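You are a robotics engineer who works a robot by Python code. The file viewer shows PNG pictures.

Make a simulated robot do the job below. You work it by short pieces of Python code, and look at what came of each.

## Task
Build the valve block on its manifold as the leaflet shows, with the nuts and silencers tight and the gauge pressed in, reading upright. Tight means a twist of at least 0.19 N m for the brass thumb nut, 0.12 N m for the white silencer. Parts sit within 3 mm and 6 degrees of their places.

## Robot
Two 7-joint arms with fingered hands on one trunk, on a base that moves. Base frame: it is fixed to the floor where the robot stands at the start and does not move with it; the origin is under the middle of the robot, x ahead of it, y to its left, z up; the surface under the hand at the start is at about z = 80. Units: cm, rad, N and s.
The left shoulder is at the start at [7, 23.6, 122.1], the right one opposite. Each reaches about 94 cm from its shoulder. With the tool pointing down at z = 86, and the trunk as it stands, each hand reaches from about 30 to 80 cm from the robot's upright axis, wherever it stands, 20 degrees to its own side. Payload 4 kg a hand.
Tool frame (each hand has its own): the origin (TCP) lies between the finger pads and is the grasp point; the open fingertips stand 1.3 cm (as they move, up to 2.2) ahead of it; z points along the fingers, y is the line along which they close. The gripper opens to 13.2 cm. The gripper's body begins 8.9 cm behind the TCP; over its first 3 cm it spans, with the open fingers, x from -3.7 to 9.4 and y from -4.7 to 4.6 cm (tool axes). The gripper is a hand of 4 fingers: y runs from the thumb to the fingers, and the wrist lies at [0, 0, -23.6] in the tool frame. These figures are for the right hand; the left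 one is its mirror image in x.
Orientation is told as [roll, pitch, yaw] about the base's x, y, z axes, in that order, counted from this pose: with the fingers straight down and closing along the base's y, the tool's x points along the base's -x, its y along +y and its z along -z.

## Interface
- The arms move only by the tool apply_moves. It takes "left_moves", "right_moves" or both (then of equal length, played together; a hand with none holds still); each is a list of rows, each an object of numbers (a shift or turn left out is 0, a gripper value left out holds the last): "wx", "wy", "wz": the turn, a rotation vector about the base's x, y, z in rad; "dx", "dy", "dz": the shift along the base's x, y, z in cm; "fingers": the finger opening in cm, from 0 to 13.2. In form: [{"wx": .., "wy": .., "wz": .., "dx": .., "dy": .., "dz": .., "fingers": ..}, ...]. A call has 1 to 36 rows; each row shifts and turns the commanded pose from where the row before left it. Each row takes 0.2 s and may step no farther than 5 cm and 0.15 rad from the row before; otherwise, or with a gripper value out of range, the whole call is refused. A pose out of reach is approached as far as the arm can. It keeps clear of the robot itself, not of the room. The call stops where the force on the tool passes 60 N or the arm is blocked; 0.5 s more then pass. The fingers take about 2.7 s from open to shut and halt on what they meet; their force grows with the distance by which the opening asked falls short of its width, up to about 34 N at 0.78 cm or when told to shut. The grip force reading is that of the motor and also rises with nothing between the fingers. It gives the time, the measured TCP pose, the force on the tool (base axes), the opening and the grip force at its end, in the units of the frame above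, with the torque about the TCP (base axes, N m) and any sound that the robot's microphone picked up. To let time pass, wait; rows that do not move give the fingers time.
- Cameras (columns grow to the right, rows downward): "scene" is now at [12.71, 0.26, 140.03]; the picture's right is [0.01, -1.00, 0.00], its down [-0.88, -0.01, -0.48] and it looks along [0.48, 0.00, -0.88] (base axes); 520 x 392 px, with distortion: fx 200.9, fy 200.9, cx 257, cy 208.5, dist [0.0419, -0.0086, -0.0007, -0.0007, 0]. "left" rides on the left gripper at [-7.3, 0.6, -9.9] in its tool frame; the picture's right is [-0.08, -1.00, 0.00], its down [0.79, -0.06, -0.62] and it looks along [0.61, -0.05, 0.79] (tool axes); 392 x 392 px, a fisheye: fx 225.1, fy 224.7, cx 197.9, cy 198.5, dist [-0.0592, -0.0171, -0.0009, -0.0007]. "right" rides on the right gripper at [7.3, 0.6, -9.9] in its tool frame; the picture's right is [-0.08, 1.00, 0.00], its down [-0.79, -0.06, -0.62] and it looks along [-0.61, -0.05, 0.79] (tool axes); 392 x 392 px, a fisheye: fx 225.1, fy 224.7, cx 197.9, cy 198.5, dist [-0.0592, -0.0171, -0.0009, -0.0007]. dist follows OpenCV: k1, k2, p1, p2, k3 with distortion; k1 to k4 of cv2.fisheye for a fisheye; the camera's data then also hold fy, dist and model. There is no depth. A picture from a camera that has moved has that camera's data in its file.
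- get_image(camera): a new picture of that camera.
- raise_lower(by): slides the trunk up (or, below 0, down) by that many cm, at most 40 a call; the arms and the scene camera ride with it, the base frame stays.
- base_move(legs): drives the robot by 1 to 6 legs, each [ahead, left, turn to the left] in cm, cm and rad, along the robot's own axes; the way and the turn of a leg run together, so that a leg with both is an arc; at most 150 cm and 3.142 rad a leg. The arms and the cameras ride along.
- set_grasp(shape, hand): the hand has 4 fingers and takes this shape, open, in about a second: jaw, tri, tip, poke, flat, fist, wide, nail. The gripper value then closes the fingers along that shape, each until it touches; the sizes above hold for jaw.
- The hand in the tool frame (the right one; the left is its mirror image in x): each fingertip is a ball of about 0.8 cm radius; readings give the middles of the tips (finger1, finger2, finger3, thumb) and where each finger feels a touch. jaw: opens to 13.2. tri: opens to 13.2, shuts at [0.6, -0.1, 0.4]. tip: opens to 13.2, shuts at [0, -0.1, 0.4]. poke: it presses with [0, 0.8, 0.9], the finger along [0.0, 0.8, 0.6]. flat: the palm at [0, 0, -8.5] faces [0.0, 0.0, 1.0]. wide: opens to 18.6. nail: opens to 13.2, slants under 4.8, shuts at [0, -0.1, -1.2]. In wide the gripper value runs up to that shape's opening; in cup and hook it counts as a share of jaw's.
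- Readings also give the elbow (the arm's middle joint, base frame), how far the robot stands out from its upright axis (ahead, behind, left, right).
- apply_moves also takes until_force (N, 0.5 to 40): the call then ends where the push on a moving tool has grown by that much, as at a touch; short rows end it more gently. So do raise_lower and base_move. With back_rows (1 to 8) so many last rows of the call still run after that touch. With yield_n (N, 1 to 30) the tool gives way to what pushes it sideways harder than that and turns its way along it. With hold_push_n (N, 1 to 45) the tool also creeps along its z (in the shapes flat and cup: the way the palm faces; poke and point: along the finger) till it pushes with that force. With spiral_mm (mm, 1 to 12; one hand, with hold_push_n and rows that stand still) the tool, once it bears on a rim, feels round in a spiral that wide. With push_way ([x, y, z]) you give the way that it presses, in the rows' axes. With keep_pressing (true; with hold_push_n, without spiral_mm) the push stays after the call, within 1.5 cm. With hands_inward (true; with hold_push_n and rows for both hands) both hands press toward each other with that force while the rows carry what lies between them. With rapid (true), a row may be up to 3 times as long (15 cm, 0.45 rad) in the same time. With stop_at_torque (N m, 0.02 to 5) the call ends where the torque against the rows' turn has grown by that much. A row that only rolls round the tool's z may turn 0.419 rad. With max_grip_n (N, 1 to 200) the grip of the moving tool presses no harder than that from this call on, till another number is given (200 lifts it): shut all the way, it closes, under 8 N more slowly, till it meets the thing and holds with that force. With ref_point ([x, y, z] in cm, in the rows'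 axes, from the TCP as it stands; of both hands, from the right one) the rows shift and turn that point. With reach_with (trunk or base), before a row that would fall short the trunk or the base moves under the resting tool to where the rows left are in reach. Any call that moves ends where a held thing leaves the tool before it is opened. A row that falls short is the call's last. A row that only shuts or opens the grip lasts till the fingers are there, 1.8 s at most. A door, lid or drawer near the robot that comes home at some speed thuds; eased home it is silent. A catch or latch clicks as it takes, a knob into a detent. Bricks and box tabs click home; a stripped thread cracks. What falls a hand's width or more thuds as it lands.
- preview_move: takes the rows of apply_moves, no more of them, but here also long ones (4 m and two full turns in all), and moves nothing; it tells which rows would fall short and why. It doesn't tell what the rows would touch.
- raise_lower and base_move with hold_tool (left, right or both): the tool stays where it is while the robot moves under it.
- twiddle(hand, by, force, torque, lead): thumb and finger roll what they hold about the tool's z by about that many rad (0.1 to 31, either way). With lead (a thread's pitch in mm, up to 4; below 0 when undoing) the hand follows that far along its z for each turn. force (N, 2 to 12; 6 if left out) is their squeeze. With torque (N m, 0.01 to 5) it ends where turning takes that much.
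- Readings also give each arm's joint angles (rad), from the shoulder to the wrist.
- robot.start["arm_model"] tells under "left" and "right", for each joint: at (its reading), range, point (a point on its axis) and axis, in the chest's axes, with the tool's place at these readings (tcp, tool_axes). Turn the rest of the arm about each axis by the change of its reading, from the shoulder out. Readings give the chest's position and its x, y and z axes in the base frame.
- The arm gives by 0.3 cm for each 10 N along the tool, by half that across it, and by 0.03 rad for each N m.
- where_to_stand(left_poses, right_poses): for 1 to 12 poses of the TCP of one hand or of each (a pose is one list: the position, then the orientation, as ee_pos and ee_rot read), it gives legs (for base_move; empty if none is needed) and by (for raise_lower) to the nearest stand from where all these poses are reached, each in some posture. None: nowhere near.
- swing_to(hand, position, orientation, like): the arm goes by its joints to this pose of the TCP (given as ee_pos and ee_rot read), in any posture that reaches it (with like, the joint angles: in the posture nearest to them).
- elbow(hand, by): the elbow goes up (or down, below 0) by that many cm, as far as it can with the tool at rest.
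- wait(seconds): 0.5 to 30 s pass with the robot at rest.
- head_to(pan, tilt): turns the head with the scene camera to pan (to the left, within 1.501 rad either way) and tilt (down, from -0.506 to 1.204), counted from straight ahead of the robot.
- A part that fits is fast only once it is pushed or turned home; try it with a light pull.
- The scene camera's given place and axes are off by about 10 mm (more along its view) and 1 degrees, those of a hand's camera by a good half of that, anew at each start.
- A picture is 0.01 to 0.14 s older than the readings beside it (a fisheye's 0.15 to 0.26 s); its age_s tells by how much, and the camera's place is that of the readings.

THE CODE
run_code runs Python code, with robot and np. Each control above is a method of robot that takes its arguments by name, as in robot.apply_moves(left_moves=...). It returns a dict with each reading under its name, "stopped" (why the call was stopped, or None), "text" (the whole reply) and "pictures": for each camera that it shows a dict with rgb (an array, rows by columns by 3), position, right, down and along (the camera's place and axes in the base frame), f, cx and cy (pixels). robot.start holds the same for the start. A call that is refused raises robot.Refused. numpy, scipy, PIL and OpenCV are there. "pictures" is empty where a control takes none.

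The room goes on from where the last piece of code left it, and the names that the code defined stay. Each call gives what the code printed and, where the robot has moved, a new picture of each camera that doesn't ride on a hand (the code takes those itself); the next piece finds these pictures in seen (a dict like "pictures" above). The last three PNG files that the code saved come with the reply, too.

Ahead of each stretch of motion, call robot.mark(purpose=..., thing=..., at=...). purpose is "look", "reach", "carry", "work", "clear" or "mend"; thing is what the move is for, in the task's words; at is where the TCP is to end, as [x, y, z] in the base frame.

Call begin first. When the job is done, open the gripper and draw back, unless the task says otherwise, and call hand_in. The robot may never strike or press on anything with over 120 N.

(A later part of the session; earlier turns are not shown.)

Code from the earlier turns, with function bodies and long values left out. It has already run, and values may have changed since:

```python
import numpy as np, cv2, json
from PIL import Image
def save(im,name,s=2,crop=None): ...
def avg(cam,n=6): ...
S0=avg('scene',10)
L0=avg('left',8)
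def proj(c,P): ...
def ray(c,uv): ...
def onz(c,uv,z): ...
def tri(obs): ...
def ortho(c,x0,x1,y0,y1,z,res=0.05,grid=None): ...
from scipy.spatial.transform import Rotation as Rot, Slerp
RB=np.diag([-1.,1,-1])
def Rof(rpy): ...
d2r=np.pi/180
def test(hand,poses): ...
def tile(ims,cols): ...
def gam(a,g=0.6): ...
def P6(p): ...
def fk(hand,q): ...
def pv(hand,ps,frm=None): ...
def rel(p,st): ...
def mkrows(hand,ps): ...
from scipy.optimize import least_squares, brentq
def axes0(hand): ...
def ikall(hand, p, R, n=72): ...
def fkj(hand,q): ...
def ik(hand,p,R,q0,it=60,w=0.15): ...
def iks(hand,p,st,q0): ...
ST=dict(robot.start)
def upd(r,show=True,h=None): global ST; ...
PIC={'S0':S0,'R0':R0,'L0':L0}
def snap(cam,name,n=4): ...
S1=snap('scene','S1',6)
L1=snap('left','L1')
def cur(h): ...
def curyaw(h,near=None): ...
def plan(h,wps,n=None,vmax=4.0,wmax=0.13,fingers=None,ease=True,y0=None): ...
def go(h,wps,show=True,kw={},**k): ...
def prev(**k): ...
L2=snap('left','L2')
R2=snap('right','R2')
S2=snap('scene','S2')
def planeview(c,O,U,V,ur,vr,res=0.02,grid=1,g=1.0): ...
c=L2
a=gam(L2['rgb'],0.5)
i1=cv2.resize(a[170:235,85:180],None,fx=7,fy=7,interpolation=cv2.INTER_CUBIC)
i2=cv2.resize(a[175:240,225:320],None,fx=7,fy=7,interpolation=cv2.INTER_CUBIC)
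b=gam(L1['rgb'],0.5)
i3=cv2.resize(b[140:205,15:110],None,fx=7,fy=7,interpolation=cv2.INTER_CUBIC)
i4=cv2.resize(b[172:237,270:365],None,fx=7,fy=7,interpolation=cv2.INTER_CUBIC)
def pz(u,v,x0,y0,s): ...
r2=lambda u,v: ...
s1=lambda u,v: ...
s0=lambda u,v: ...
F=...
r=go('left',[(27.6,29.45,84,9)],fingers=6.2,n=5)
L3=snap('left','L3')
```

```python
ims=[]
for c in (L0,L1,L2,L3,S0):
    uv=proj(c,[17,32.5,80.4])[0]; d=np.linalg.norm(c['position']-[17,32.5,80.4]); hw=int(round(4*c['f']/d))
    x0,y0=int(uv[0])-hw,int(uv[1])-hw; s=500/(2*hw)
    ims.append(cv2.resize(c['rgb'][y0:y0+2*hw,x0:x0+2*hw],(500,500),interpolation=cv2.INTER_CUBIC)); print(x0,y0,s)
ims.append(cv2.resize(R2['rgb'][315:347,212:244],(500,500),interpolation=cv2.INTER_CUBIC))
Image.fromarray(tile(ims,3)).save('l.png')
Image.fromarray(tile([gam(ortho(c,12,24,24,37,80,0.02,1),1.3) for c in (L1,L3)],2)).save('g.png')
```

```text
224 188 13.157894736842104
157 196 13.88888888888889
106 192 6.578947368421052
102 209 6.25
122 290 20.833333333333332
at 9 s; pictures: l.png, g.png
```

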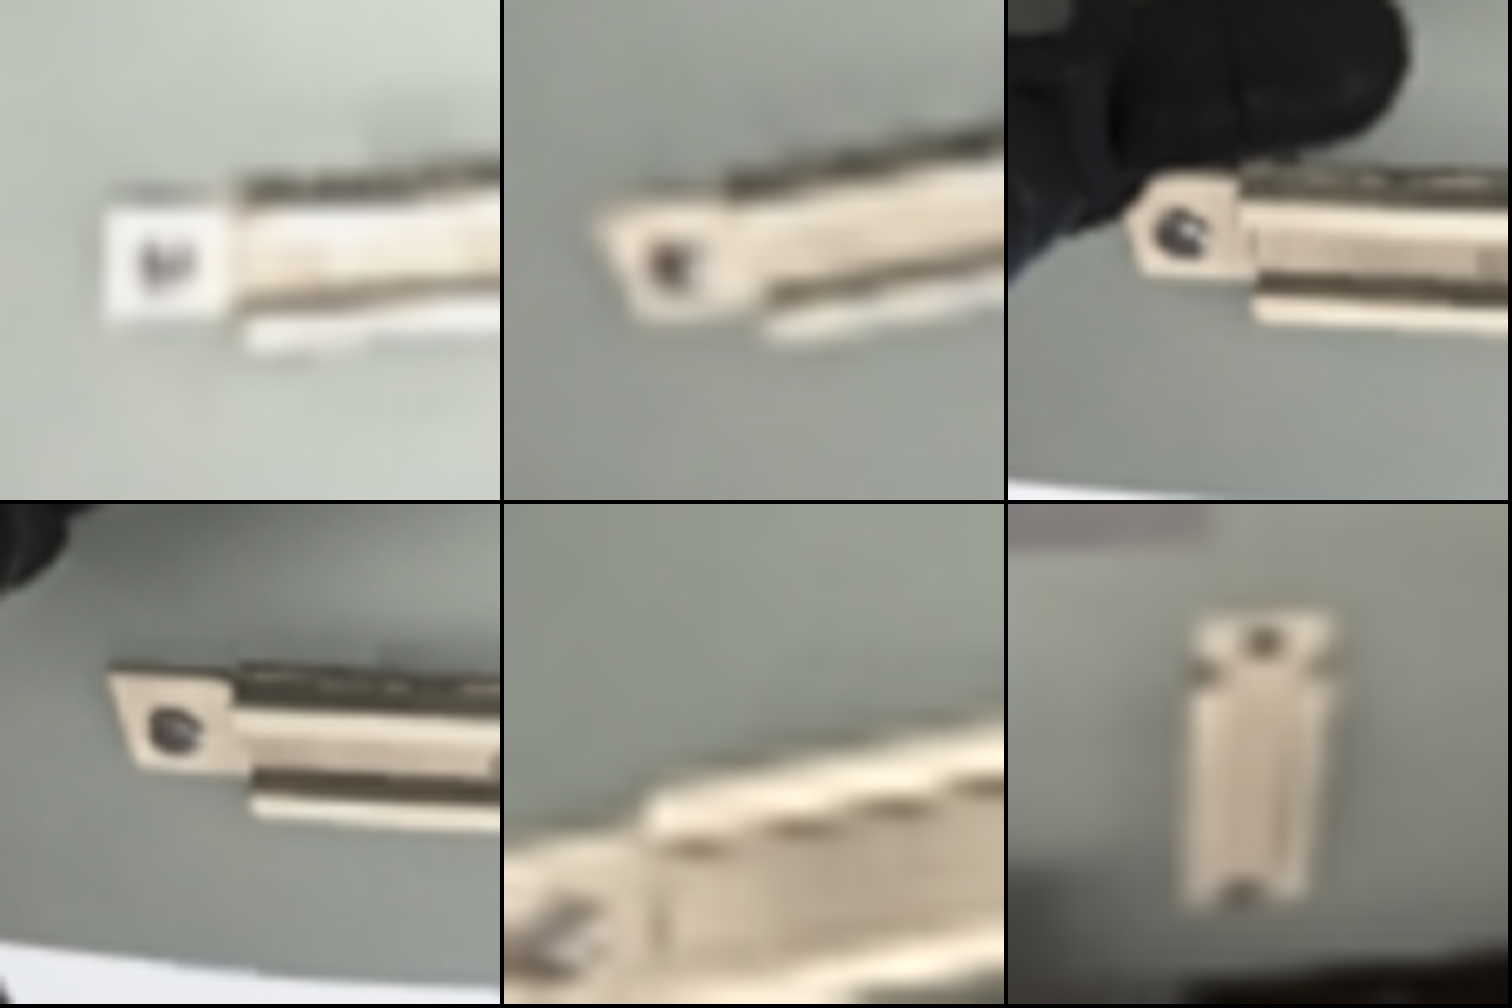

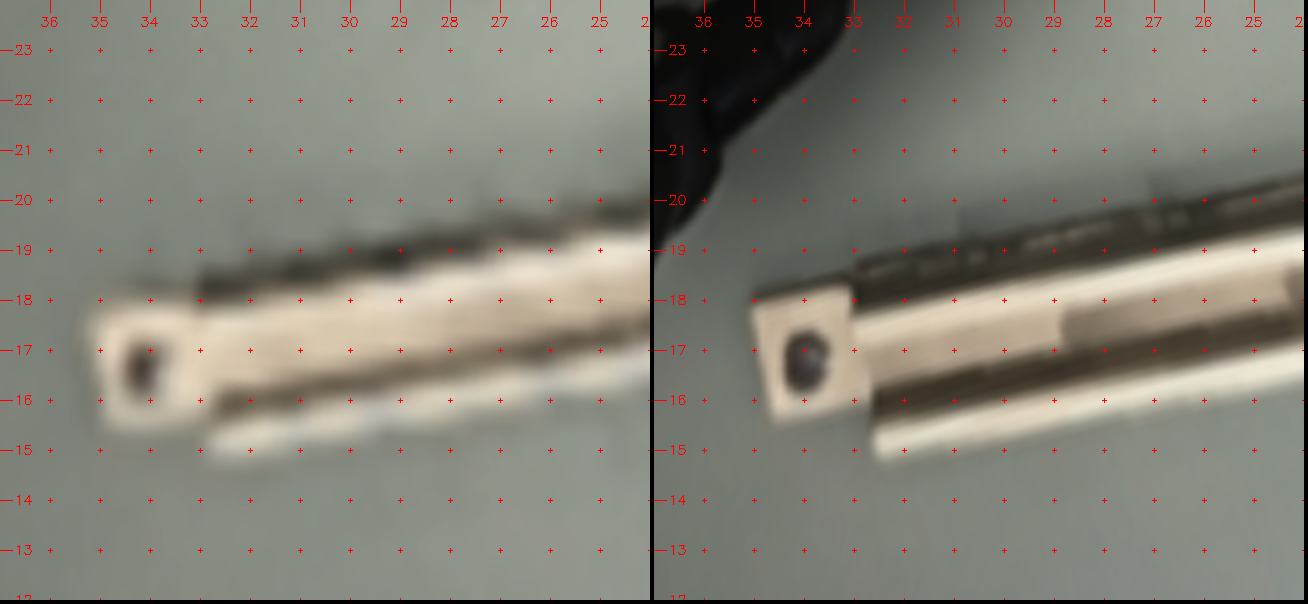

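```python
CAL={'left':np.zeros(6),'right':np.zeros(6),'scene':np.zeros(6)}
def cal(c,x=None):
    x=CAL[c['cam']] if x is None else x
    M=np.stack([c['right'],c['down'],c['along']],1)
    U,_,Vt=np.linalg.svd(M); M=U@Vt
    M2=M@Rot.from_rotvec(x[3:]).as_matrix(); d=dict(c)
    d['position']=c['position']+M@x[:3]; d['right'],d['down'],d['along']=M2.T
    return d
def patch(c,P,R,res=0.02):
    n=int(R/res); g=np.arange(-n,n+1)*res; X,Y=np.meshgrid(-g,-g,indexing='ij')
    Q=np.stack([P[0]+X.ravel(),P[1]+Y.ravel(),np.full(X.size,P[2])],1)
    uv=proj(c,Q).reshape(X.shape+(2,)).astype(np.float32)
    return cv2.remap(c['rgb'].astype(np.float32),uv[...,0],uv[...,1],cv2.INTER_CUBIC),X,Y
def blob(c,P,r,sign=-1,search=0.4,ch=None):
    """centre of a round spot of radius r lying in the plane z=P[2]; returns pixel, score"""
    res=r/8; a,X,Y=patch(c,P,search+3*r,res); g=a.mean(2) if ch is None else a@np.array(ch,np.float32)
    s=r/res/1.5; d=sign*(cv2.GaussianBlur(g,(0,0),s*0.8)-cv2.GaussianBlur(g,(0,0),s*1.25))
    m=np.hypot(X,Y)<=search; i,j=np.unravel_index(np.argmax(np.where(m,d,-1e9)),d.shape)
    di=0.5*(d[i-1,j]-d[i+1,j])/(d[i-1,j]-2*d[i,j]+d[i+1,j]); dj=0.5*(d[i,j-1]-d[i,j+1])/(d[i,j-1]-2*d[i,j]+d[i,j+1])
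    Q=np.array([P[0]+X[i,j]-np.clip(di,-1,1)*res,P[1]+Y[i,j]-np.clip(dj,-1,1)*res,P[2]])
    return proj(c,Q)[0],Q,d[i,j]
OBS=[]  # (picture, feature, uv, sigma)
FP={}
def addb(name,P,r,sign,pics,search=0.4,ch=None,sig=0.3):
    FP.setdefault(name,np.array(P,float))
    for pn in pics:
        uv,Q,sc=blob(cal(PIC[pn]),P,r,sign,search,ch); print(name,pn,Q.round(2),uv.round(1),round(float(sc),1))
        OBS[:]=[o for o in OBS if o[:2]!=(pn,name)]; OBS.append((pn,name,uv,sig))
Image.fromarray(tile([gam(ortho(c,30,40,35,45,80.3,0.02,1),0.6) for c in (L1,L2,L3)],3)).save('g.png')
addb('g3c',(27.6,29.45,80.3),0.2,-1,['L2','L3'],0.35)
addb('g3n',(26.65,29.3,80.3),0.2,-1,['L2','L3'],0.35)
addb('g3f',(28.58,29.62,80.3),0.2,-1,['L2','L3'],0.3)
addb('g3H',(29.45,29.75,80.15),0.4,1,['L0','L1','L2','L3'])
addb('g2H',(33.5,40.8,80.15),0.4,1,['L0','L1','L2','L3'],0.5)
addb('g2c',(35.25,40.05,80.3),0.2,-1,['L2','L3'],0.4)
addb('scr1',(17.0,34,80.4),0.4,-1,['L0','L1','L2','L3'],0.7)
addb('ledR',(53,43.9,84.6),0.3,1,['L0','L1'],0.8,ch=(0,1,0))
addb('ledG',(48.4,31.2,84.6),0.3,1,['L0','L1'],0.8,ch=(1,0,0))
addb('capR',(53.6,37.2,85),0.4,1,['L0','L1'],0.8)
addb('capG',(44.2,27.2,85),0.4,1,['L0','L1'],0.8)
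```

```text
g3c L2 [27.64 29.47 80.3 ] [193.5 143.1] 4.0
g3c L3 [27.66 29.57 80.3 ] [196.9 159.8] 3.7
g3n L2 [26.69 29.3  80.3 ] [193.1 154. ] 3.5
g3n L3 [26.69 29.42 80.3 ] [195.8 171.9] 3.7
g3f L2 [28.6  29.63 80.3 ] [194.1 131.8] 4.7
g3f L3 [28.59 29.76 80.3 ] [197.3 147.5] 4.0
g3H L0 [29.38 29.83 80.15] [269.  157.3] 28.4
g3H L1 [29.54 29.78 80.15] [182.1 162.3] 23.6
g3H L2 [29.5  29.81 80.15] [194.3 120.1] 13.2
g3H L3 [29.48 29.96 80.15] [197.6 134.2] 12.3
g2H L0 [33.46 40.98 80.15] [213.1 130.6] 26.7
g2H L1 [33.62 40.82 80.15] [121.3 148.1] 14.3
g2H L2 [33.5  40.64 80.15] [71.5 61.6] 9.3
g2H L3 [33.34 40.62 80.15] [60.5 66.5] 10.6
g2c L2 [35.24 40.07 80.3 ] [79.6 42.2] 7.0
g2c L3 [35.03 40.06 80.3 ] [69.3 44.9] 6.9
scr1 L0 [16.76 34.17 80.4 ] [235.7 207.8] 19.4
scr1 L1 [17.03 34.06 80.4 ] [168.5 214.5] 24.5
scr1 L2 [16.9  34.01 80.4 ] [131.2 228.4] 27.7
scr1 L3 [17.08 33.96 80.4 ] [128.7 246.1] 25.5
ledR L0 [52.65 43.15 84.6 ] [212.3  19.9] 31.9
ledR L1 [53.28 43.32 84.6 ] [79.5 53.8] 3.9
ledG L0 [48.49 31.35 84.6 ] [290.2  60.1] 15.1
ledG L1 [48.64 30.69 84.6 ] [161.7  61.4] 34.8
capR L0 [53.21 36.94 85.  ] [257.8  23.8] 36.7
capR L1 [53.3 36.4 85. ] [119.1  40.7] 28.0
capG L0 [44.04 26.84 85.  ] [312.2  93.8] 29.2
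capG L1 [44.19 26.52 85.  ] [194.   87.7] 45.3
at 9 s; pictures: g.png
```

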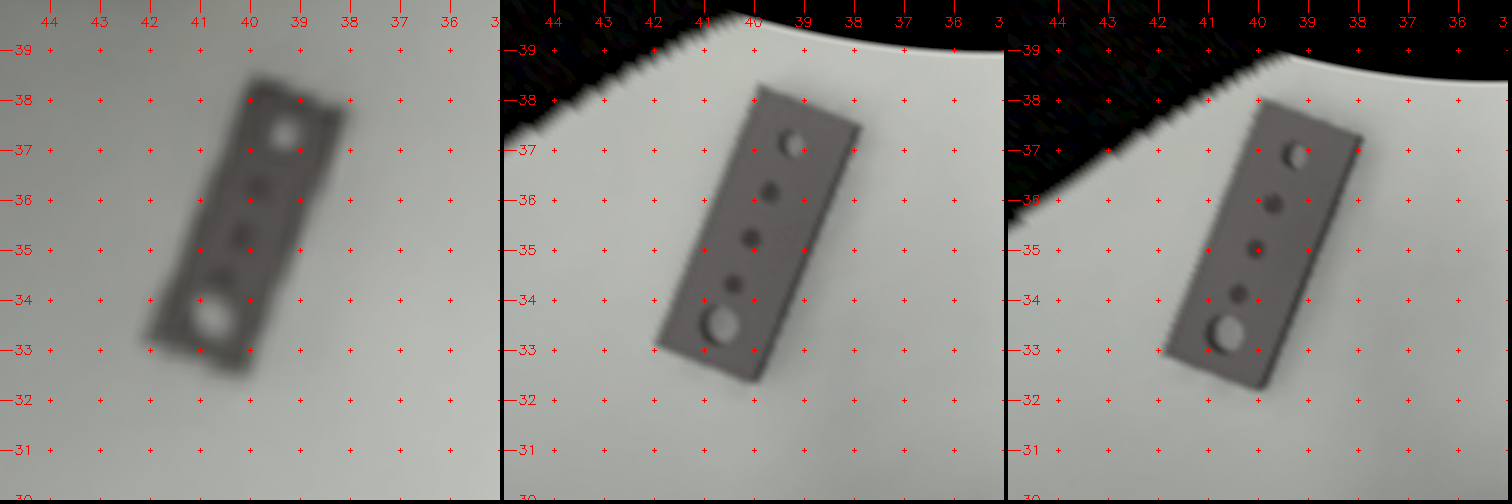

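```python
for n in ('L0','L1','L2','L3','R0','R1','R2'):
    c=PIC[n]; M=np.stack([c['right'],c['down'],c['along']],1)
    print(n,(c['Rt'].T@(c['position']-c['tcp'])).round(2),(c['Rt'].T@M).round(4).T.tolist())
a=robot.get_image(camera='left')['pictures']['left']; print(a['position'],a['right'],L3['position'],L3['right'],np.abs(a['rgb'].astype(float)-L3['rgb']).mean())
print(ST['left_joint angles'],ST['chest position'],ST['chest axes'],ST['robot x, y, heading'])
def fkw(h):
    p,R,_=fk(h,ST[h+'_joint angles']); C=np.array(ST['chest axes']).T
    return np.array(ST['chest position'])+C@p, Rot.from_matrix(C@R@RB).as_euler('xyz')/d2r
print(fkw('left'),ST['left_ee_pos'],np.array(ST['left_ee_rot'])/d2r)
print(fkw('right'),ST['right_ee_pos'],np.array(ST['right_ee_rot'])/d2r)
```

```text
L0 [-7.3   0.37 -9.99] [[-0.0785, -0.9969, 0.0014], [0.7844, -0.0626, -0.6172], [0.6153, -0.0473, 0.7868]]
L1 [-7.37  0.53 -9.91] [[-0.0775, -0.997, 0.0016], [0.7838, -0.062, -0.6179], [0.6162, -0.0467, 0.7863]]
L2 [-7.55  0.46 -9.83] [[-0.0778, -0.997, 0.0016], [0.7835, -0.0622, -0.6182], [0.6164, -0.0468, 0.786]]
L3 [ -7.27   0.61 -10.03] [[-0.08, -0.9968, 0.0018], [0.7848, -0.0642, -0.6163], [0.6145, -0.0479, 0.7875]]
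R0 [ 7.37  0.62 -9.72] [[-0.0771, 0.997, 0.0002], [-0.7857, -0.0606, -0.6157], [-0.6138, -0.0476, 0.788]]
R1 [ 7.25  0.58 -9.8 ] [[-0.0785, 0.9969, 0.0003], [-0.7851, -0.0617, -0.6162], [-0.6143, -0.0486, 0.7875]]
R2 [ 7.19  0.59 -9.76] [[-0.0795, 0.9969, -0.0015], [-0.7842, -0.0634, -0.6175], [-0.6155, -0.0479, 0.7866]]
[34.81 31.25 94.  ] [ 0.2339 -0.9723  0.0022] [34.81 31.25 94.  ] [ 0.2339 -0.9723  0.0022] 1.2627485943356935
[0.251, 1.963, -0.866, 2.372, -0.883, -0.115, -2.306] [-3.18, -12.13, 122.27] [[0.9903, -0.1389, -0.0023], [0.1389, 0.9903, -0.0007], [0.0024, 0.0004, 1.0]] [-3.06, -12.42, -0.138]
(array([27.49941909, 29.29381523, 84.17431886]), array([-0.14897626, -0.08315917,  8.99533259])) [27.73, 29.48, 83.97] [-0.22918312  0.          8.9381416 ]
(array([ 34.65646852, -46.63870565,  93.26736937]), array([ 2.02486849e-02, -3.01702788e-01,  9.88909132e+01])) [34.93, -46.31, 93.09] [ 0.17188734 -0.2864789  98.94981122]
at 9 s; pictures: none, as the robot has not moved
```

```python
from scipy.ndimage import map_coordinates, gaussian_filter1d
def mount(h):
    s=-1 if h=='left' else 1
    M=np.array([[-0.0785,-0.9969,0.0005],[0.7847,-0.0622,-0.6168],[0.6149,-0.0478,0.7872]]).T
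    if h=='right': M=np.array([[-0.0785,0.9969,-0.0005],[-0.7847,-0.0622,-0.6168],[-0.6149,-0.0478,0.7872]]).T
    U,_,Vt=np.linalg.svd(M); return np.array([7.3*s,0.6,-9.9]),U@Vt
def toolcam(c,x=None):
    p,M=mount(c['cam']); d=dict(c); d['position']=p; d['right'],d['down'],d['along']=M.T
    return cal(d,x)
def worldcam(c,tcp,Rt,x=None):
    d=toolcam(c,x); d['position']=tcp+Rt@d['position']
    for k in('right','down','along'): d[k]=Rt@d[k]
    return d
def pose0(c):
    p,M=mount(c['cam']); Mw=np.stack([c['right'],c['down'],c['along']],1)
    Rt=Rot.from_matrix([Mw@M.T,c['Rt']]).mean().as_matrix()
    return 0.5*(c['tcp']+c['position']-Rt@p),Rt
def tipedge(c,k,a0,a1,n=14):
    tc=toolcam(c); P=c['tips'][k]; uv=proj(tc,P)[0]; rp=0.85*c['f']/np.linalg.norm(P-tc['position'])
    g=c['rgb'].astype(float).mean(2); out=[]
    for a in np.linspace(a0,a1,n)*d2r:
        t=np.arange(rp-8,rp+9,0.1); u=uv[0]+t*np.cos(a); v=uv[1]-t*np.sin(a)
        pr=gaussian_filter1d(map_coordinates(g,[v,u],order=3),5,order=1); i=np.argmax(pr); out.append((u[i],v[i]))
    return np.array(out)
TIPS=[]
for pn,k,a0,a1 in [('L0',0,0,130),('L0',3,70,200),('L1',1,-30,90),('L1',3,70,200),('L1',0,10,120),('L2',1,-90,30),('L2',3,160,260),('L3',1,-70,70),('L3',3,130,240)]:
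    TIPS.append((pn,k,tipedge(PIC[pn],k,a0,a1)))
def BA(h,pics,prior={},verbose=True):
    obs=[o for o in OBS if o[0] in pics]; names=sorted({o[1] for o in obs}); tips=[t for t in TIPS if t[0] in pics]
    base={p:pose0(PIC[p]) for p in pics}
    def unpack(x):
        return x[:6],x[6:8],{p:x[8+6*i:14+6*i] for i,p in enumerate(pics)},{n:x[8+6*len(pics)+3*i:11+6*len(pics)+3*i] for i,n in enumerate(names)}
    def res(x,parts=False):
        cx,rad,dp,pts=unpack(x); r=[cx[:3]/0.5,cx[3:]/0.008,(rad-[0.8,0.9])/0.05]; cams={}
        for p in pics:
            t,R=base[p]; cams[p]=worldcam(PIC[p],t+dp[p][:3],R@Rot.from_rotvec(dp[p][3:]).as_matrix(),cx); r+=[dp[p][:3]/0.1,dp[p][3:]/[0.004,0.004,0.008]]
        e1=[(proj(cams[p],pts[n])[0]-uv)/s for p,n,uv,s in obs]
        e2=[]
        for p,k,E in tips:
            tc=toolcam(PIC[p],cx); d=PIC[p]['tips'][k]-tc['position']; D=np.linalg.norm(d)
            e2.append((np.arccos(ray(tc,E)@d/D)-np.arcsin(rad[int(k==3)]/D))*225/2.0)
        for n in names:
            if n in prior: r.append([(pts[n][2]-prior[n][0])/prior[n][1]])
            r.append((pts[n]-FP[n])/3)
        if parts: return e1,e2,cams
        return np.concatenate(r+e1+e2)
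    x0=np.r_[CAL[h],0.8,0.9,np.zeros(6*len(pics)),np.concatenate([FP[n] for n in names])]
    s=least_squares(res,x0,loss='soft_l1',f_scale=2,x_scale='jac'); cx,rad,dp,pts=unpack(s.x); e1,e2,cams=res(s.x,True)
    sd=np.sqrt(np.diag(np.linalg.inv(s.jac.T@s.jac)))
    print('cal',cx[:3].round(2),(cx[3:]/d2r).round(2),'sd',sd[:3].round(2),(sd[3:6]/d2r).round(2),'rad',rad.round(2))
    if verbose:
        for p in pics: print(p,dp[p][:3].round(2),(dp[p][3:]/d2r).round(2))
        for n in names: print(n,pts[n].round(2),[(o[0],np.round(e*o[3],1).tolist()) for o,e in zip(obs,e1) if o[1]==n and np.abs(e*o[3]).max()>0.5])
        print([(t[0],t[1],round(float(2*np.sqrt((e**2).mean())),2)) for t,e in zip(tips,e2)])
    CAL[h]=cx; FP.update(pts); return cams,dp
OBS[:]=[o for o in OBS if o[:2]!=('L1','ledR')]
cams,dp=BA('left',['L0','L1','L2','L3'])
print(toolcam(L3)['position'])
ims=[]
for pn in ('L1','L2','L3'):
    a=cv2.resize(gam(PIC[pn]['rgb'],0.6),None,fx=4,fy=4,interpolation=cv2.INTER_CUBIC)
    for t in TIPS:
        if t[0]==pn:
            for u,v in t[2]: cv2.circle(a,(int(u*4+2),int(v*4+2)),1,(255,0,0),-1)
            u,v=proj(toolcam(PIC[pn]),PIC[pn]['tips'][t[1]])[0]; cv2.circle(a,(int(u*4+2),int(v*4+2)),3,(0,255,0),-1)
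    ims.append(a[560:920])
Image.fromarray(tile(ims,1)).save('l.png')
```

```text
cal [ 0.02  0.09 -0.3 ] [ 0.05 -0.04  0.26] sd [0.07 0.06 0.05] [0.26 0.22 0.18] rad [0.81 0.94]
L0 [ 0.02  0.   -0.05] [-0.05 -0.02 -0.15]
L1 [0.01 0.01 0.04] [ 0.    0.12 -0.07]
L2 [-0.01  0.03 -0.12] [ 0.04 -0.07 -0.13]
L3 [-0.02 -0.04  0.14] [-0.07 -0.09  0.31]
capG [44.14 26.5  84.5 ] []
capR [53.57 36.73 84.16] []
g2H [33.5  41.   79.85] []
g2c [35.28 40.47 79.88] []
g3H [29.46 29.87 80.14] []
g3c [27.61 29.52 80.36] []
g3f [28.58 29.69 80.37] []
g3n [26.72 29.38 80.51] []
ledG [48.71 30.86 83.5 ] []
ledR [52.87 43.2  84.61] []
scr1 [16.67 34.15 80.29] []
[('L0', 0, 0.97), ('L0', 3, 0.68), ('L1', 1, 0.78), ('L1', 3, 0.66), ('L1', 0, 5.69), ('L2', 1, 4.37), ('L2', 3, 2.51), ('L3', 1, 1.52), ('L3', 3, 1.27)]
[ -7.41301919   0.59357011 -10.19541147]
at 9 s; pictures: l.png
```

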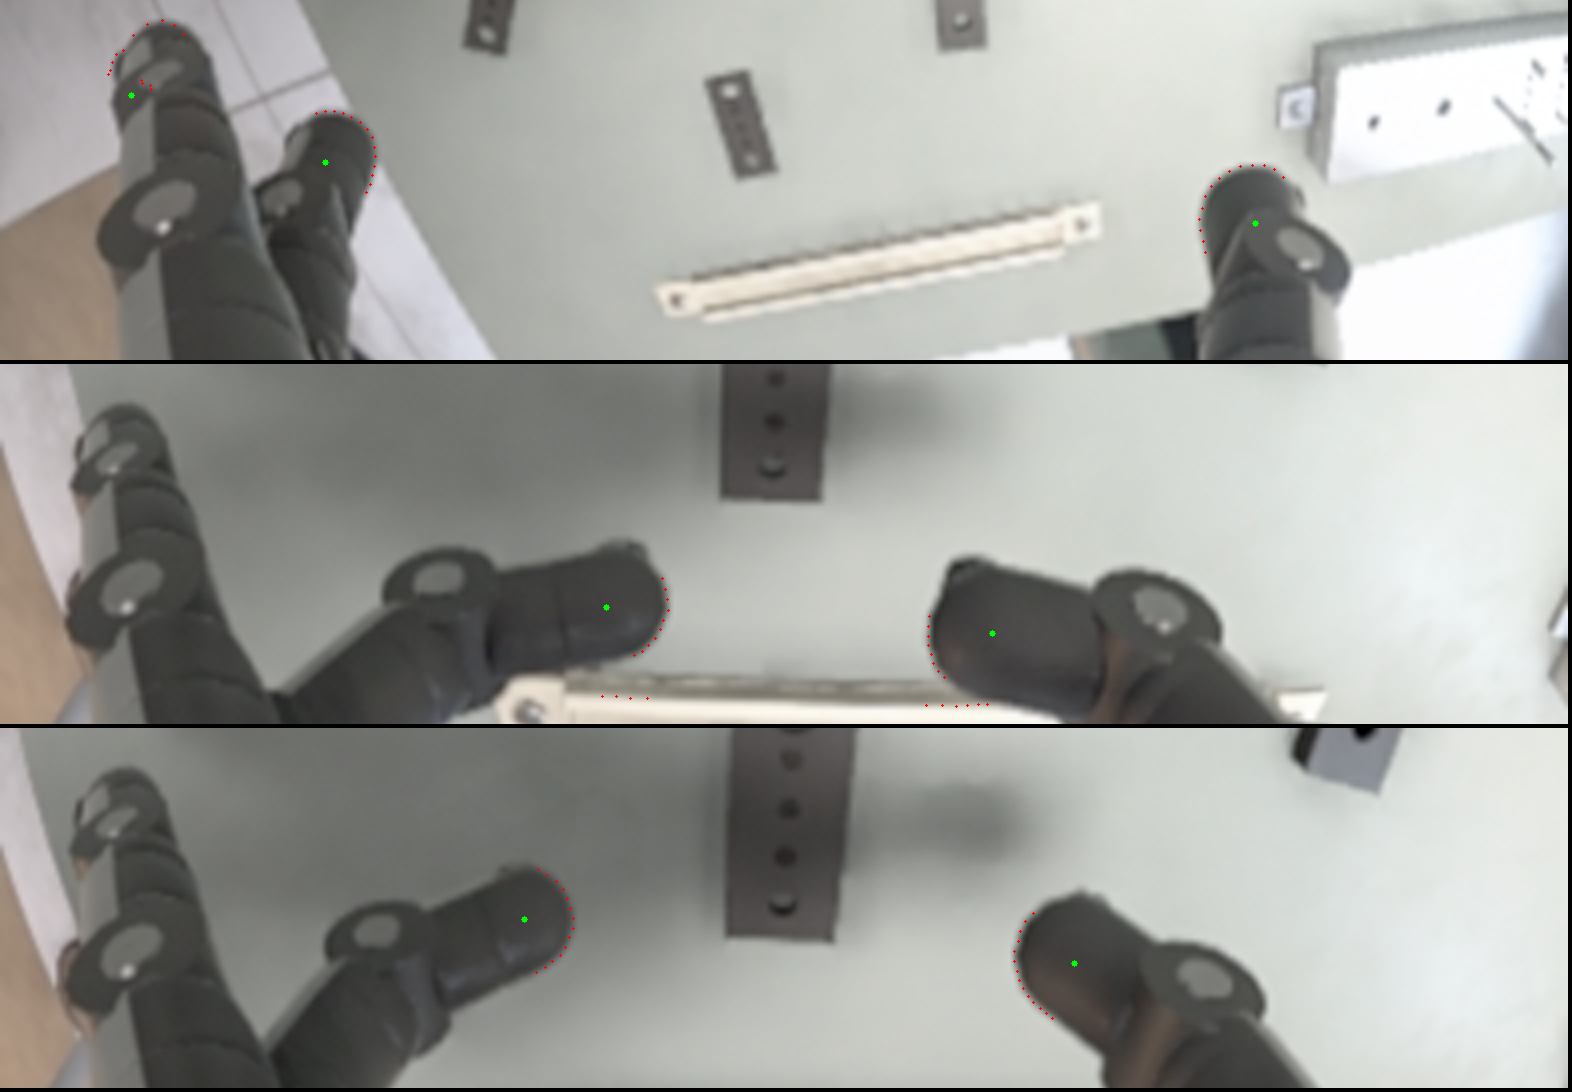

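```python
def onplane(c,uv,P,n):
    D=ray(c,uv); n=np.array(n,float); t=((np.array(P)-c['position'])@n)/(D@n); return c['position']+D*t[:,None]
tc=toolcam(L3)
print(onplane(tc,(31,154.5),[-2.26,0,0],[1,0,0]), proj(tc,L3['tips'][0]), proj(tc,L3['tips'][2]))
print(onplane(toolcam(L1),(40,157),[-2.26,0,0],[1,0,0]))
T2=[]
for pn,k,E in TIPS:
    if (pn,k)==('L1',0): continue
    t=toolcam(PIC[pn]); d=PIC[pn]['tips'][k]-t['position']; D=np.linalg.norm(d)
    e=(np.arccos(ray(t,E)@d/D)-np.arcsin([0.81,0.92][k==3]/D))*225
    T2.append((pn,k,E[abs(e)<2.5]))
TIPS=T2
OBS[:]=[o for o in OBS if o[1] not in('ledR',)]
cams,dp=BA('left',['L0','L1','L2','L3'],prior={n:(80.3,0.15) for n in('g2c','g3c','g3f','g3n')}|{n:(80.15,0.15) for n in('g2H','g3H')})
print(toolcam(L3)['position'])
a=cv2.resize(gam(L3['rgb'],0.6)[130:230,0:100],None,fx=8,fy=8,interpolation=cv2.INTER_CUBIC)
for k in (0,2):
    u,v=proj(toolcam(L3),L3['tips'][k])[0]; cv2.circle(a,(int(u*8+4),int((v-130)*8+4)),3,(0,255,0),-1)
Image.fromarray(a).save('l.png')
```

```text
[[-2.26000000e+00  1.09630045e+01  7.31662856e-03]] [[ 28.60416615 163.45856715]] [[ 49.52876352 221.16737796]]
[[-2.26        9.71797395 -0.42095095]]
cal [ 0.    0.16 -0.35] [ 0.11 -0.01  0.15] sd [0.07 0.06 0.05] [0.26 0.23 0.18] rad [0.78 0.92]
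L0 [ 0.   -0.01 -0.05] [-0.04  0.03 -0.13]
L1 [-0.    0.01  0.05] [-0.02  0.15 -0.06]
L2 [ 0.    0.03 -0.1 ] [ 0.04 -0.1  -0.08]
L3 [-0.   -0.03  0.16] [-0.09 -0.11  0.31]
capG [44.14 26.53 84.59] []
capR [53.55 36.77 84.27] []
g2H [33.5  40.99 80.01] []
g2c [35.27 40.31 80.29] []
g3H [29.45 29.88 80.18] []
g3c [27.55 29.52 80.3 ] []
g3f [28.52 29.69 80.3 ] []
g3n [26.58 29.36 80.32] []
ledG [48.7 30.9 83.6] []
scr1 [16.69 34.14 80.38] []
[('L0', 0, 0.68), ('L0', 3, 0.61), ('L1', 1, 0.77), ('L1', 3, 0.58), ('L2', 1, 0.27), ('L2', 3, 1.21), ('L3', 1, 1.5), ('L3', 3, 0.85)]
[ -7.39134041   0.60220723 -10.26978617]
at 9 s; pictures: l.png
```

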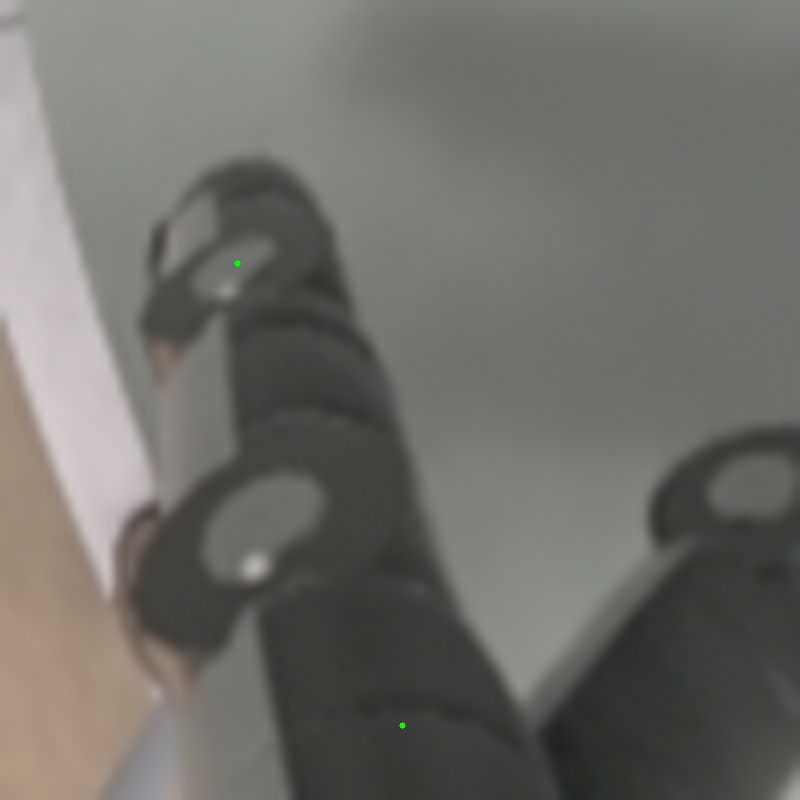

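```python
def go(h,wps,show=True,kw={},still=2,**k):
    rows=plan(h,wps,**k)+[{} if k.get('fingers') is None else {'fingers':k['fingers']} for i in range(still)]
    rows=[r if r else {'dx':0.0} for r in rows]
    return upd(robot.apply_moves(**{h+'_moves':rows},**kw),show,h)
def tview(c,z,xr=(-5,5),yr=(-5,5),res=0.015,g=0.6,grid=1):
    # plane z=const in the tool frame; picture rows = tool x, columns = -tool y ... labels are tool coords (left: u=-y)
    t=toolcam(c); s=-1 if c['cam']=='left' else 1
    return planeview(t,[0,0,z],[0,s,0],[-s,0,0],yr,xr,res,grid,g)
robot.mark(purpose='reach',thing='gasket',at=[26.86,29.4,79.8])
r=go('left',[(26.86,29.40,80.9,9.7)],fingers=3.1,n=5); print(r['left_fingertips'])
L4=snap('left','L4'); save(gam(L4['rgb'],0.6),'l.png',3)
Image.fromarray(tview(L4,ST['left_ee_pos'][2]-80.3)).save('g.png')
```

```text
t 10.4 stopped: None
  left [26.78, 29.51, 81.12] [ 0.34 -0.11  9.57] F [-0.4, -0.5, -0.3] T [-0.01, 0.01, -0.05] op 3.23 gf 0.0 q [ 0.21  1.91 -0.92  2.35 -0.84 -0.2  -2.33]
  * left_mean force [0.36, 0.41, -0.43]
  * right_mean force [-0.07, 0.16, 0.05]
  * left joints allow a turn about the tool's z of [0.698, -5.236]
[[-2.31, 10.04, -1.13], [0.07, 2.19, -1.08], [2.21, 10.07, -1.02], [0.04, -2.54, -1.15]]
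at 10 s; pictures: scene, l.png, g.png
```

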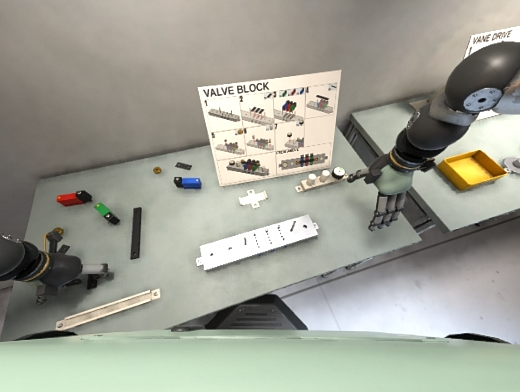

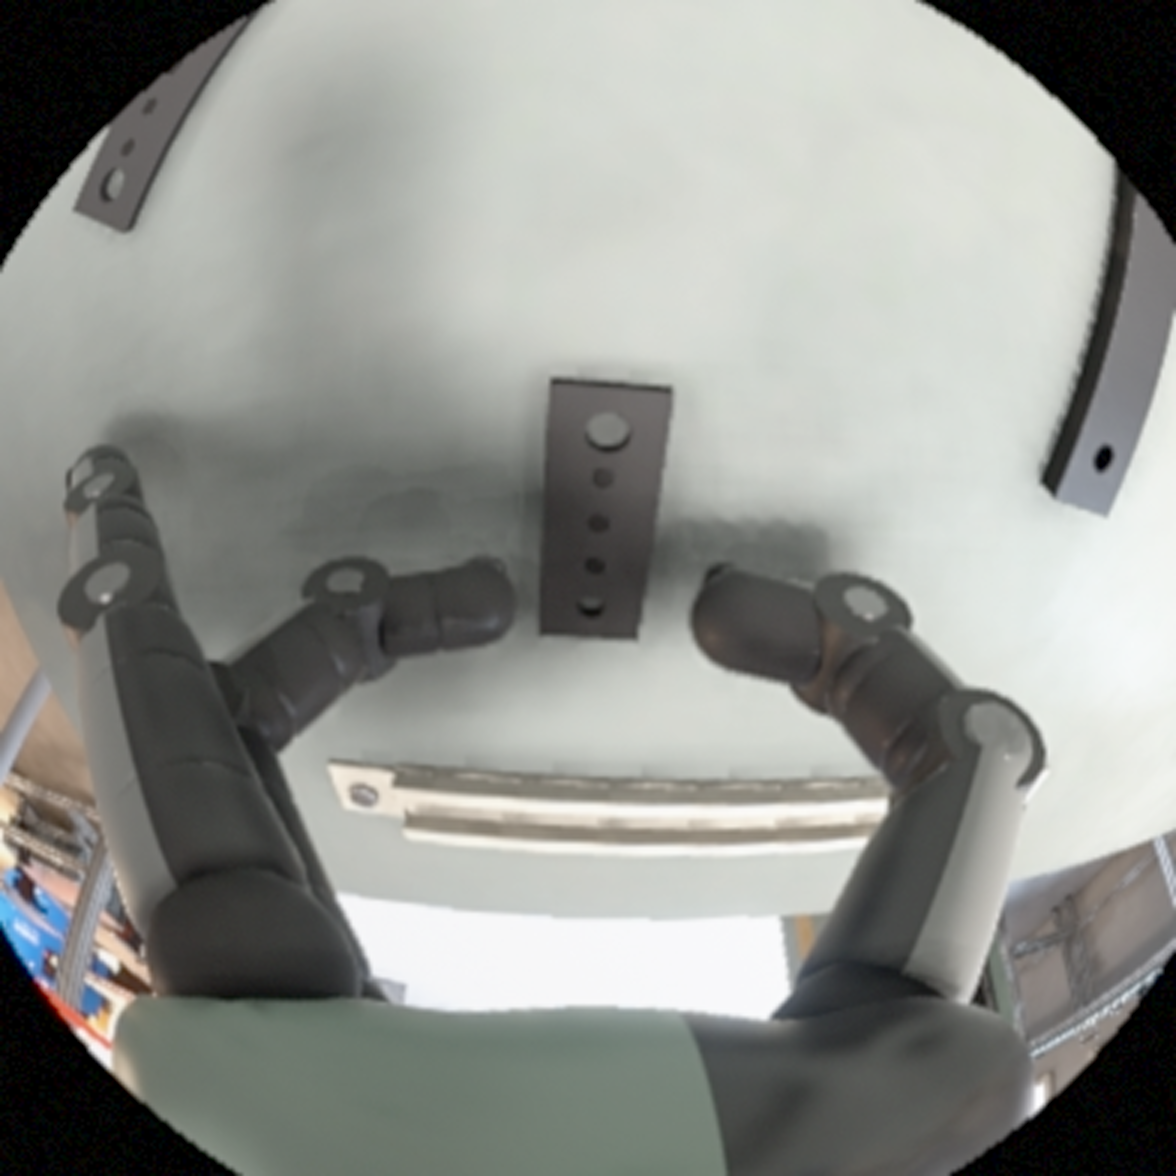

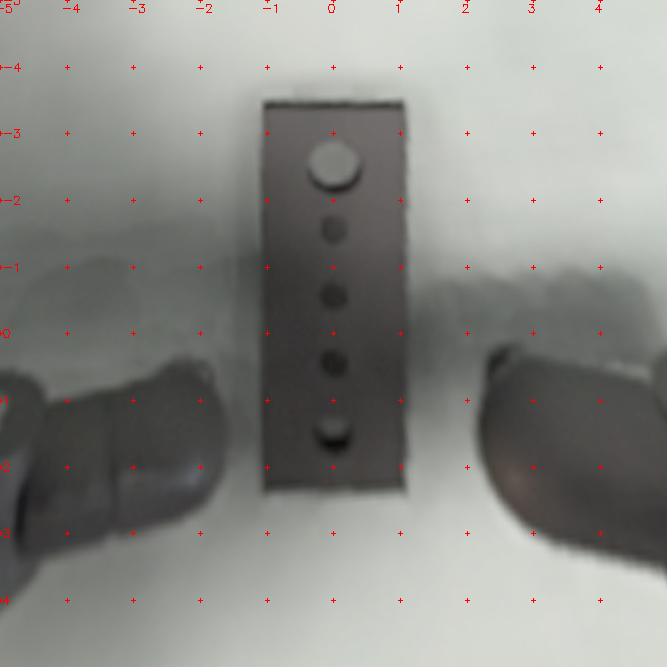

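```python
robot.mark(purpose='reach',thing='gasket',at=[26.8,29.4,79.75])
r=upd(robot.apply_moves(left_moves=[dict(dx=-0.03,dy=-0.03,dz=-0.4)]*2+[dict(dz=-0.2)]*6,until_force=3),h='left'); print(r['left_fingertips'])
L5=snap('left','L5')
r=upd(robot.apply_moves(left_moves=[dict(fingers=0)]*1,max_grip_n=5,hold_push_n=3),h='left'); print(r['text'])
L6=snap('left','L6'); save(gam(L6['rgb'],0.6),'l.png',3)
Image.fromarray(tile([tview(c,c['tcp'][2]-80.3) for c in (L5,L6)],2)).save('g.png')
```

```text
t 12.3 stopped: stopped in row 7 (left hand): the force on the tool changed by as much as was asked; the commanded pose now lies on the row's line, as far along as the tool got
  left [26.71, 29.38, 79.73] [ 0.34 -0.11  9.57] F [-1.1, 0.7, -0.4] T [-0.05, 0.03, -0.01] op 3.27 gf 0.0 q [ 0.2   1.87 -0.93  2.33 -0.83 -0.23 -2.34]
  * left_touch [None, None, None, [0.06, -2.44, -0.36]]
  * left joints allow a turn about the tool's z of [0.698, -5.236]
  * stopped in row 7 (left hand) the force on the tool changed by as much as was asked; the commanded pose now lies on the row's line, as far along as the tool got
[[-2.31, 10.04, -1.13], [0.07, 2.19, -1.08], [2.21, 10.07, -1.02], [0.01, -2.41, -1.26]]
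t 13.8 stopped: None
  left [26.87, 29.54, 79.71] [ 0.63 -0.11  9.51] F [-0.5, 0.6, 4.6] T [0.22, 0.04, 0.01] op 1.59 gf 5.2 q [ 0.2   1.87 -0.92  2.33 -0.84 -0.24 -2.34]
  * left_touch [[-2.26, 9.86, -0.16], [-0.06, 0.87, -0.4], [2.32, 9.72, -0.09], [0.02, -1.32, -0.35]]
  * left joints allow a turn about the tool's z of [0.698, -5.236]
t: 13.8
left_ee_pos: [26.87, 29.54, 79.71]
left_ee_rot: [0.011, -0.002, 0.166]
left_wrist_force: [-0.5, 0.6, 4.6]
left_ft_torque: [0.22, 0.04, 0.01]
left_opening: 1.59
left_gripper_force: 5.2
left_shape: nail
left_fingertips: [[-2.26, 9.83, -0.83], [0.04, 1.38, -1.06], [2.32, 9.78, -0.8], [-0.01, -1.97, -1.3]]
left_touch: [[-2.26, 9.86, -0.16], [-0.06, 0.87, -0.4], [2.32, 9.72, -0.09], [0.02, -1.32, -0.35]]
left_joint angles: [0.195, 1.868, -0.925, 2.325, -0.836, -0.236, -2.337]
left_elbow: [11.81, 43.83, 130.45]
right_ee_pos: [34.91, -46.33, 93.1]
right_ee_rot: [0.001, -0.005, 1.727]
right_wrist_force: [0.6, -0.6, -0.5]
right_ft_torque: [0.0, 0.0, 0.03]
right_opening: 13.17
right_gripper_force: 0.0
right_shape: jaw
right_fingertips: [[2.33, 7.45, 0.45], [0.0, 7.44, 0.51], [-2.29, 7.38, 0.51], [-0.05, -7.52, 0.39]]
right_joint angles: [2.201, 0.942, -2.295, 2.192, -1.206, 0.183, -0.714]
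right_elbow: [15.46, -65.37, 134.09]
left joints allow a turn about the tool's z of: [0.698, -5.236]
trunk travel left (down, up): [-70.2, 23.8]
robot x, y, heading: [-3.06, -12.42, -0.138]
stands out: [51.4, 28.8, 65.1, 58.2]
chest position: [-3.22, -12.15, 122.28]
chest axes: [[0.9903, -0.1388, -0.002], [0.1388, 0.9903, -0.0004], [0.002, 0.0002, 1.0]]
head pan, tilt: [0.005, 1.063]
at 14 s; pictures: scene, l.png, g.png
```

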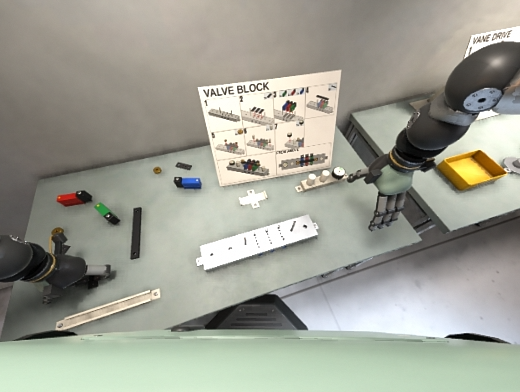

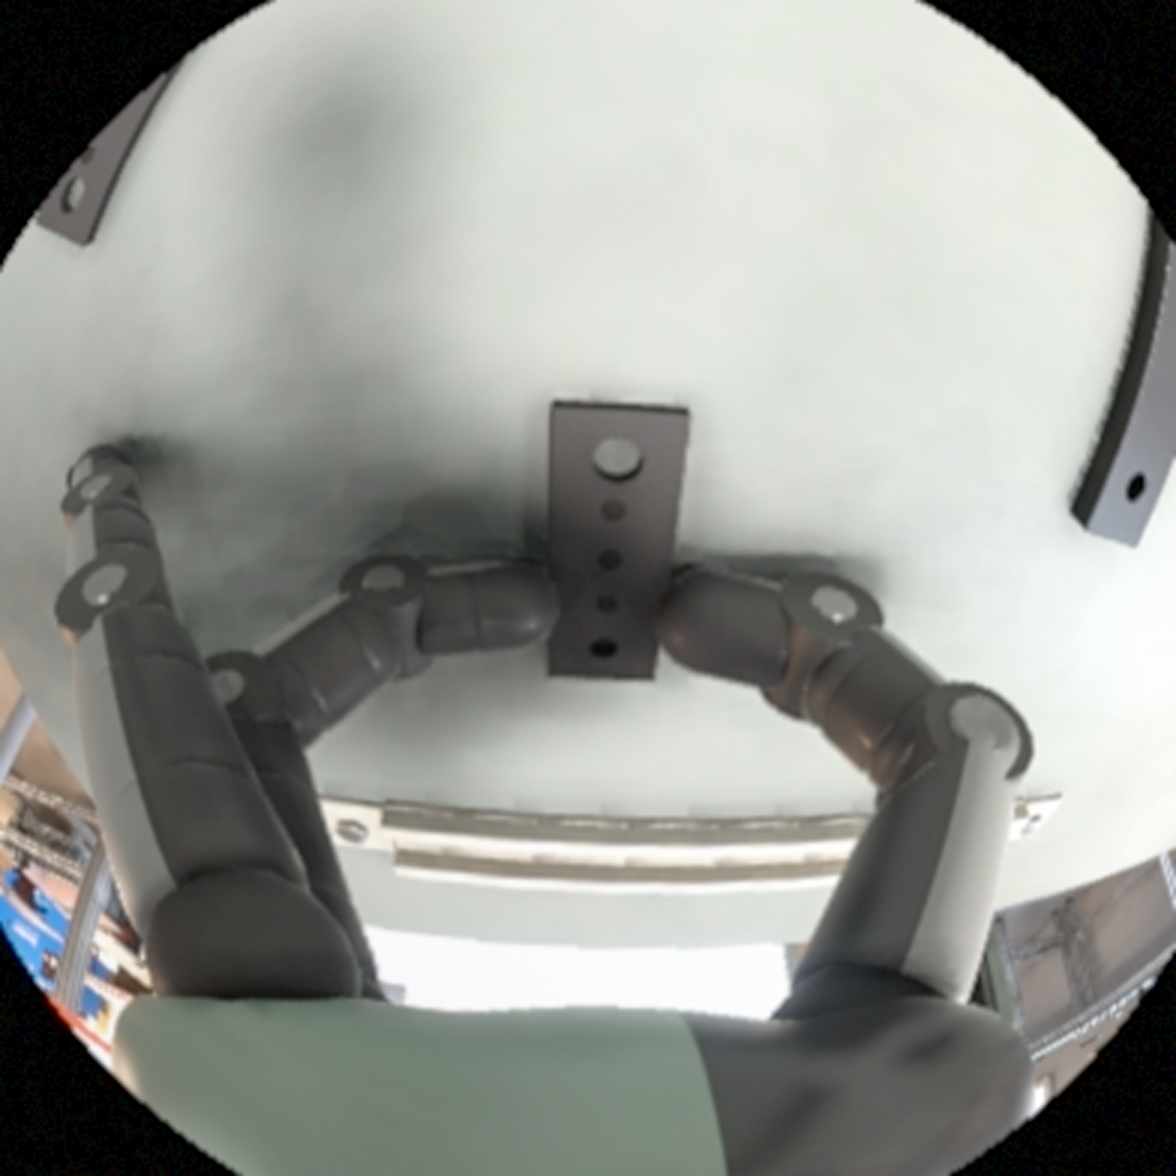

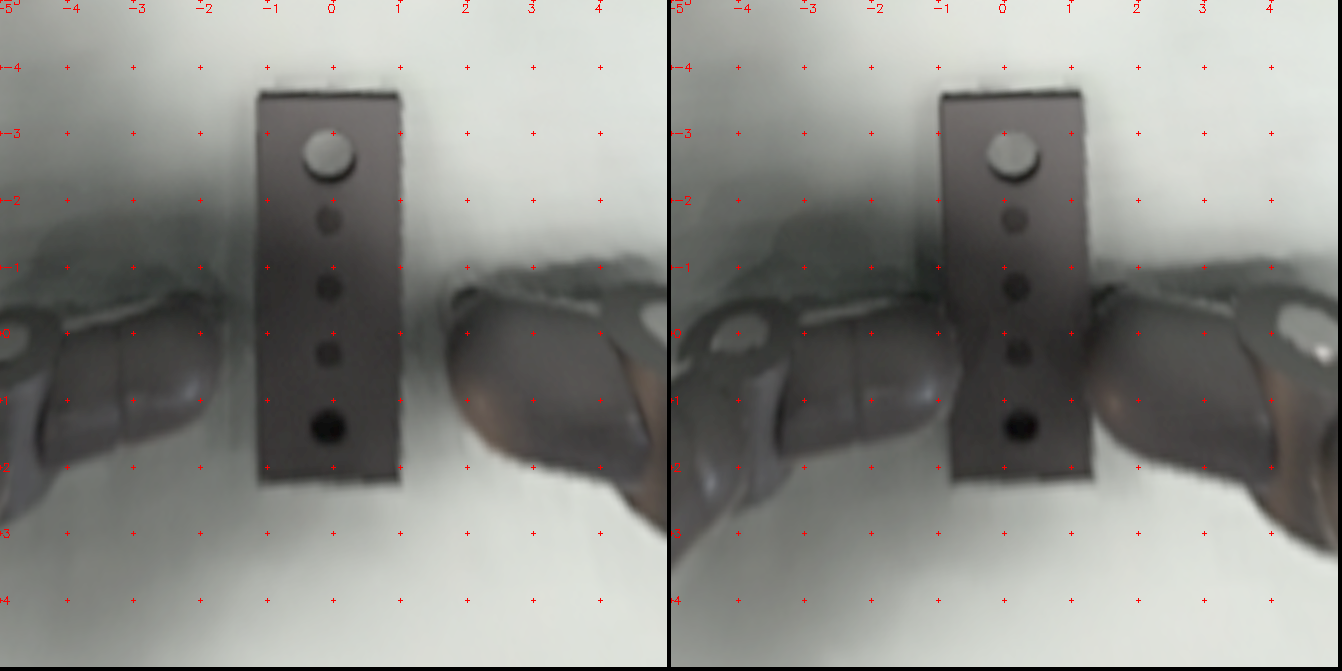

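```python
robot.mark(purpose='carry',thing='gasket',at=[30.0,-20.9,91.5])
r=upd(robot.apply_moves(left_moves=[dict(dz=0.8)]*4),h='left'); print(r['left_fingertips'])
L7=snap('left','L7')
Image.fromarray(tile([tview(c,-0.58) for c in (L6,L7)],2)).save('g.png')
for wp in ([(36,24,89,9.5),(40,5,93,9.5),(35,-13,93,9.5),(30,-20.9,91.5,9.5)],[(40,24,88,9.5),(46,5,92,9.5),(38,-13,93,9.5),(30,-20.9,91.5,9.5)]):
    rows=plan('left',wp); print(len(rows)); prev(left_moves=rows+plan('left',[tuple(cur('left')[0]+[0,0,-8])+(9.5,)]))
```

```text
t 15.0 stopped: None
  left [26.81, 29.39, 82.85] [0.52 0.11 9.63] F [0.0, -0.1, -0.6] T [0.0, 0.01, 0.0] op 1.39 gf 5.0 q [ 0.23  1.95 -0.89  2.38 -0.86 -0.16 -2.3 ]
  * left_touch [None, [0.03, 0.87, -0.43], None, [0.02, -1.27, -0.34]]
  * left joints allow a turn about the tool's z of [0.698, -5.236]
[[-2.28, 9.15, -0.3], [0.04, 1.38, -1.06], [2.34, 8.91, -0.14], [0.08, -1.94, -1.16]]
19
['left hand would fall short: row 13, 14, 15, 16, 17, 18, 19, 20, 21, 22 (row 13: joint 1, 2 at its end (1 is at the shoulder); short by 1.8 cm and 0.0 rad; another posture of the arm reaches the last pose; with reach_with the robot looks for a place from which the rows are in reach)']
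21
['every row is in reach']
at 15 s; pictures: scene, g.png
```

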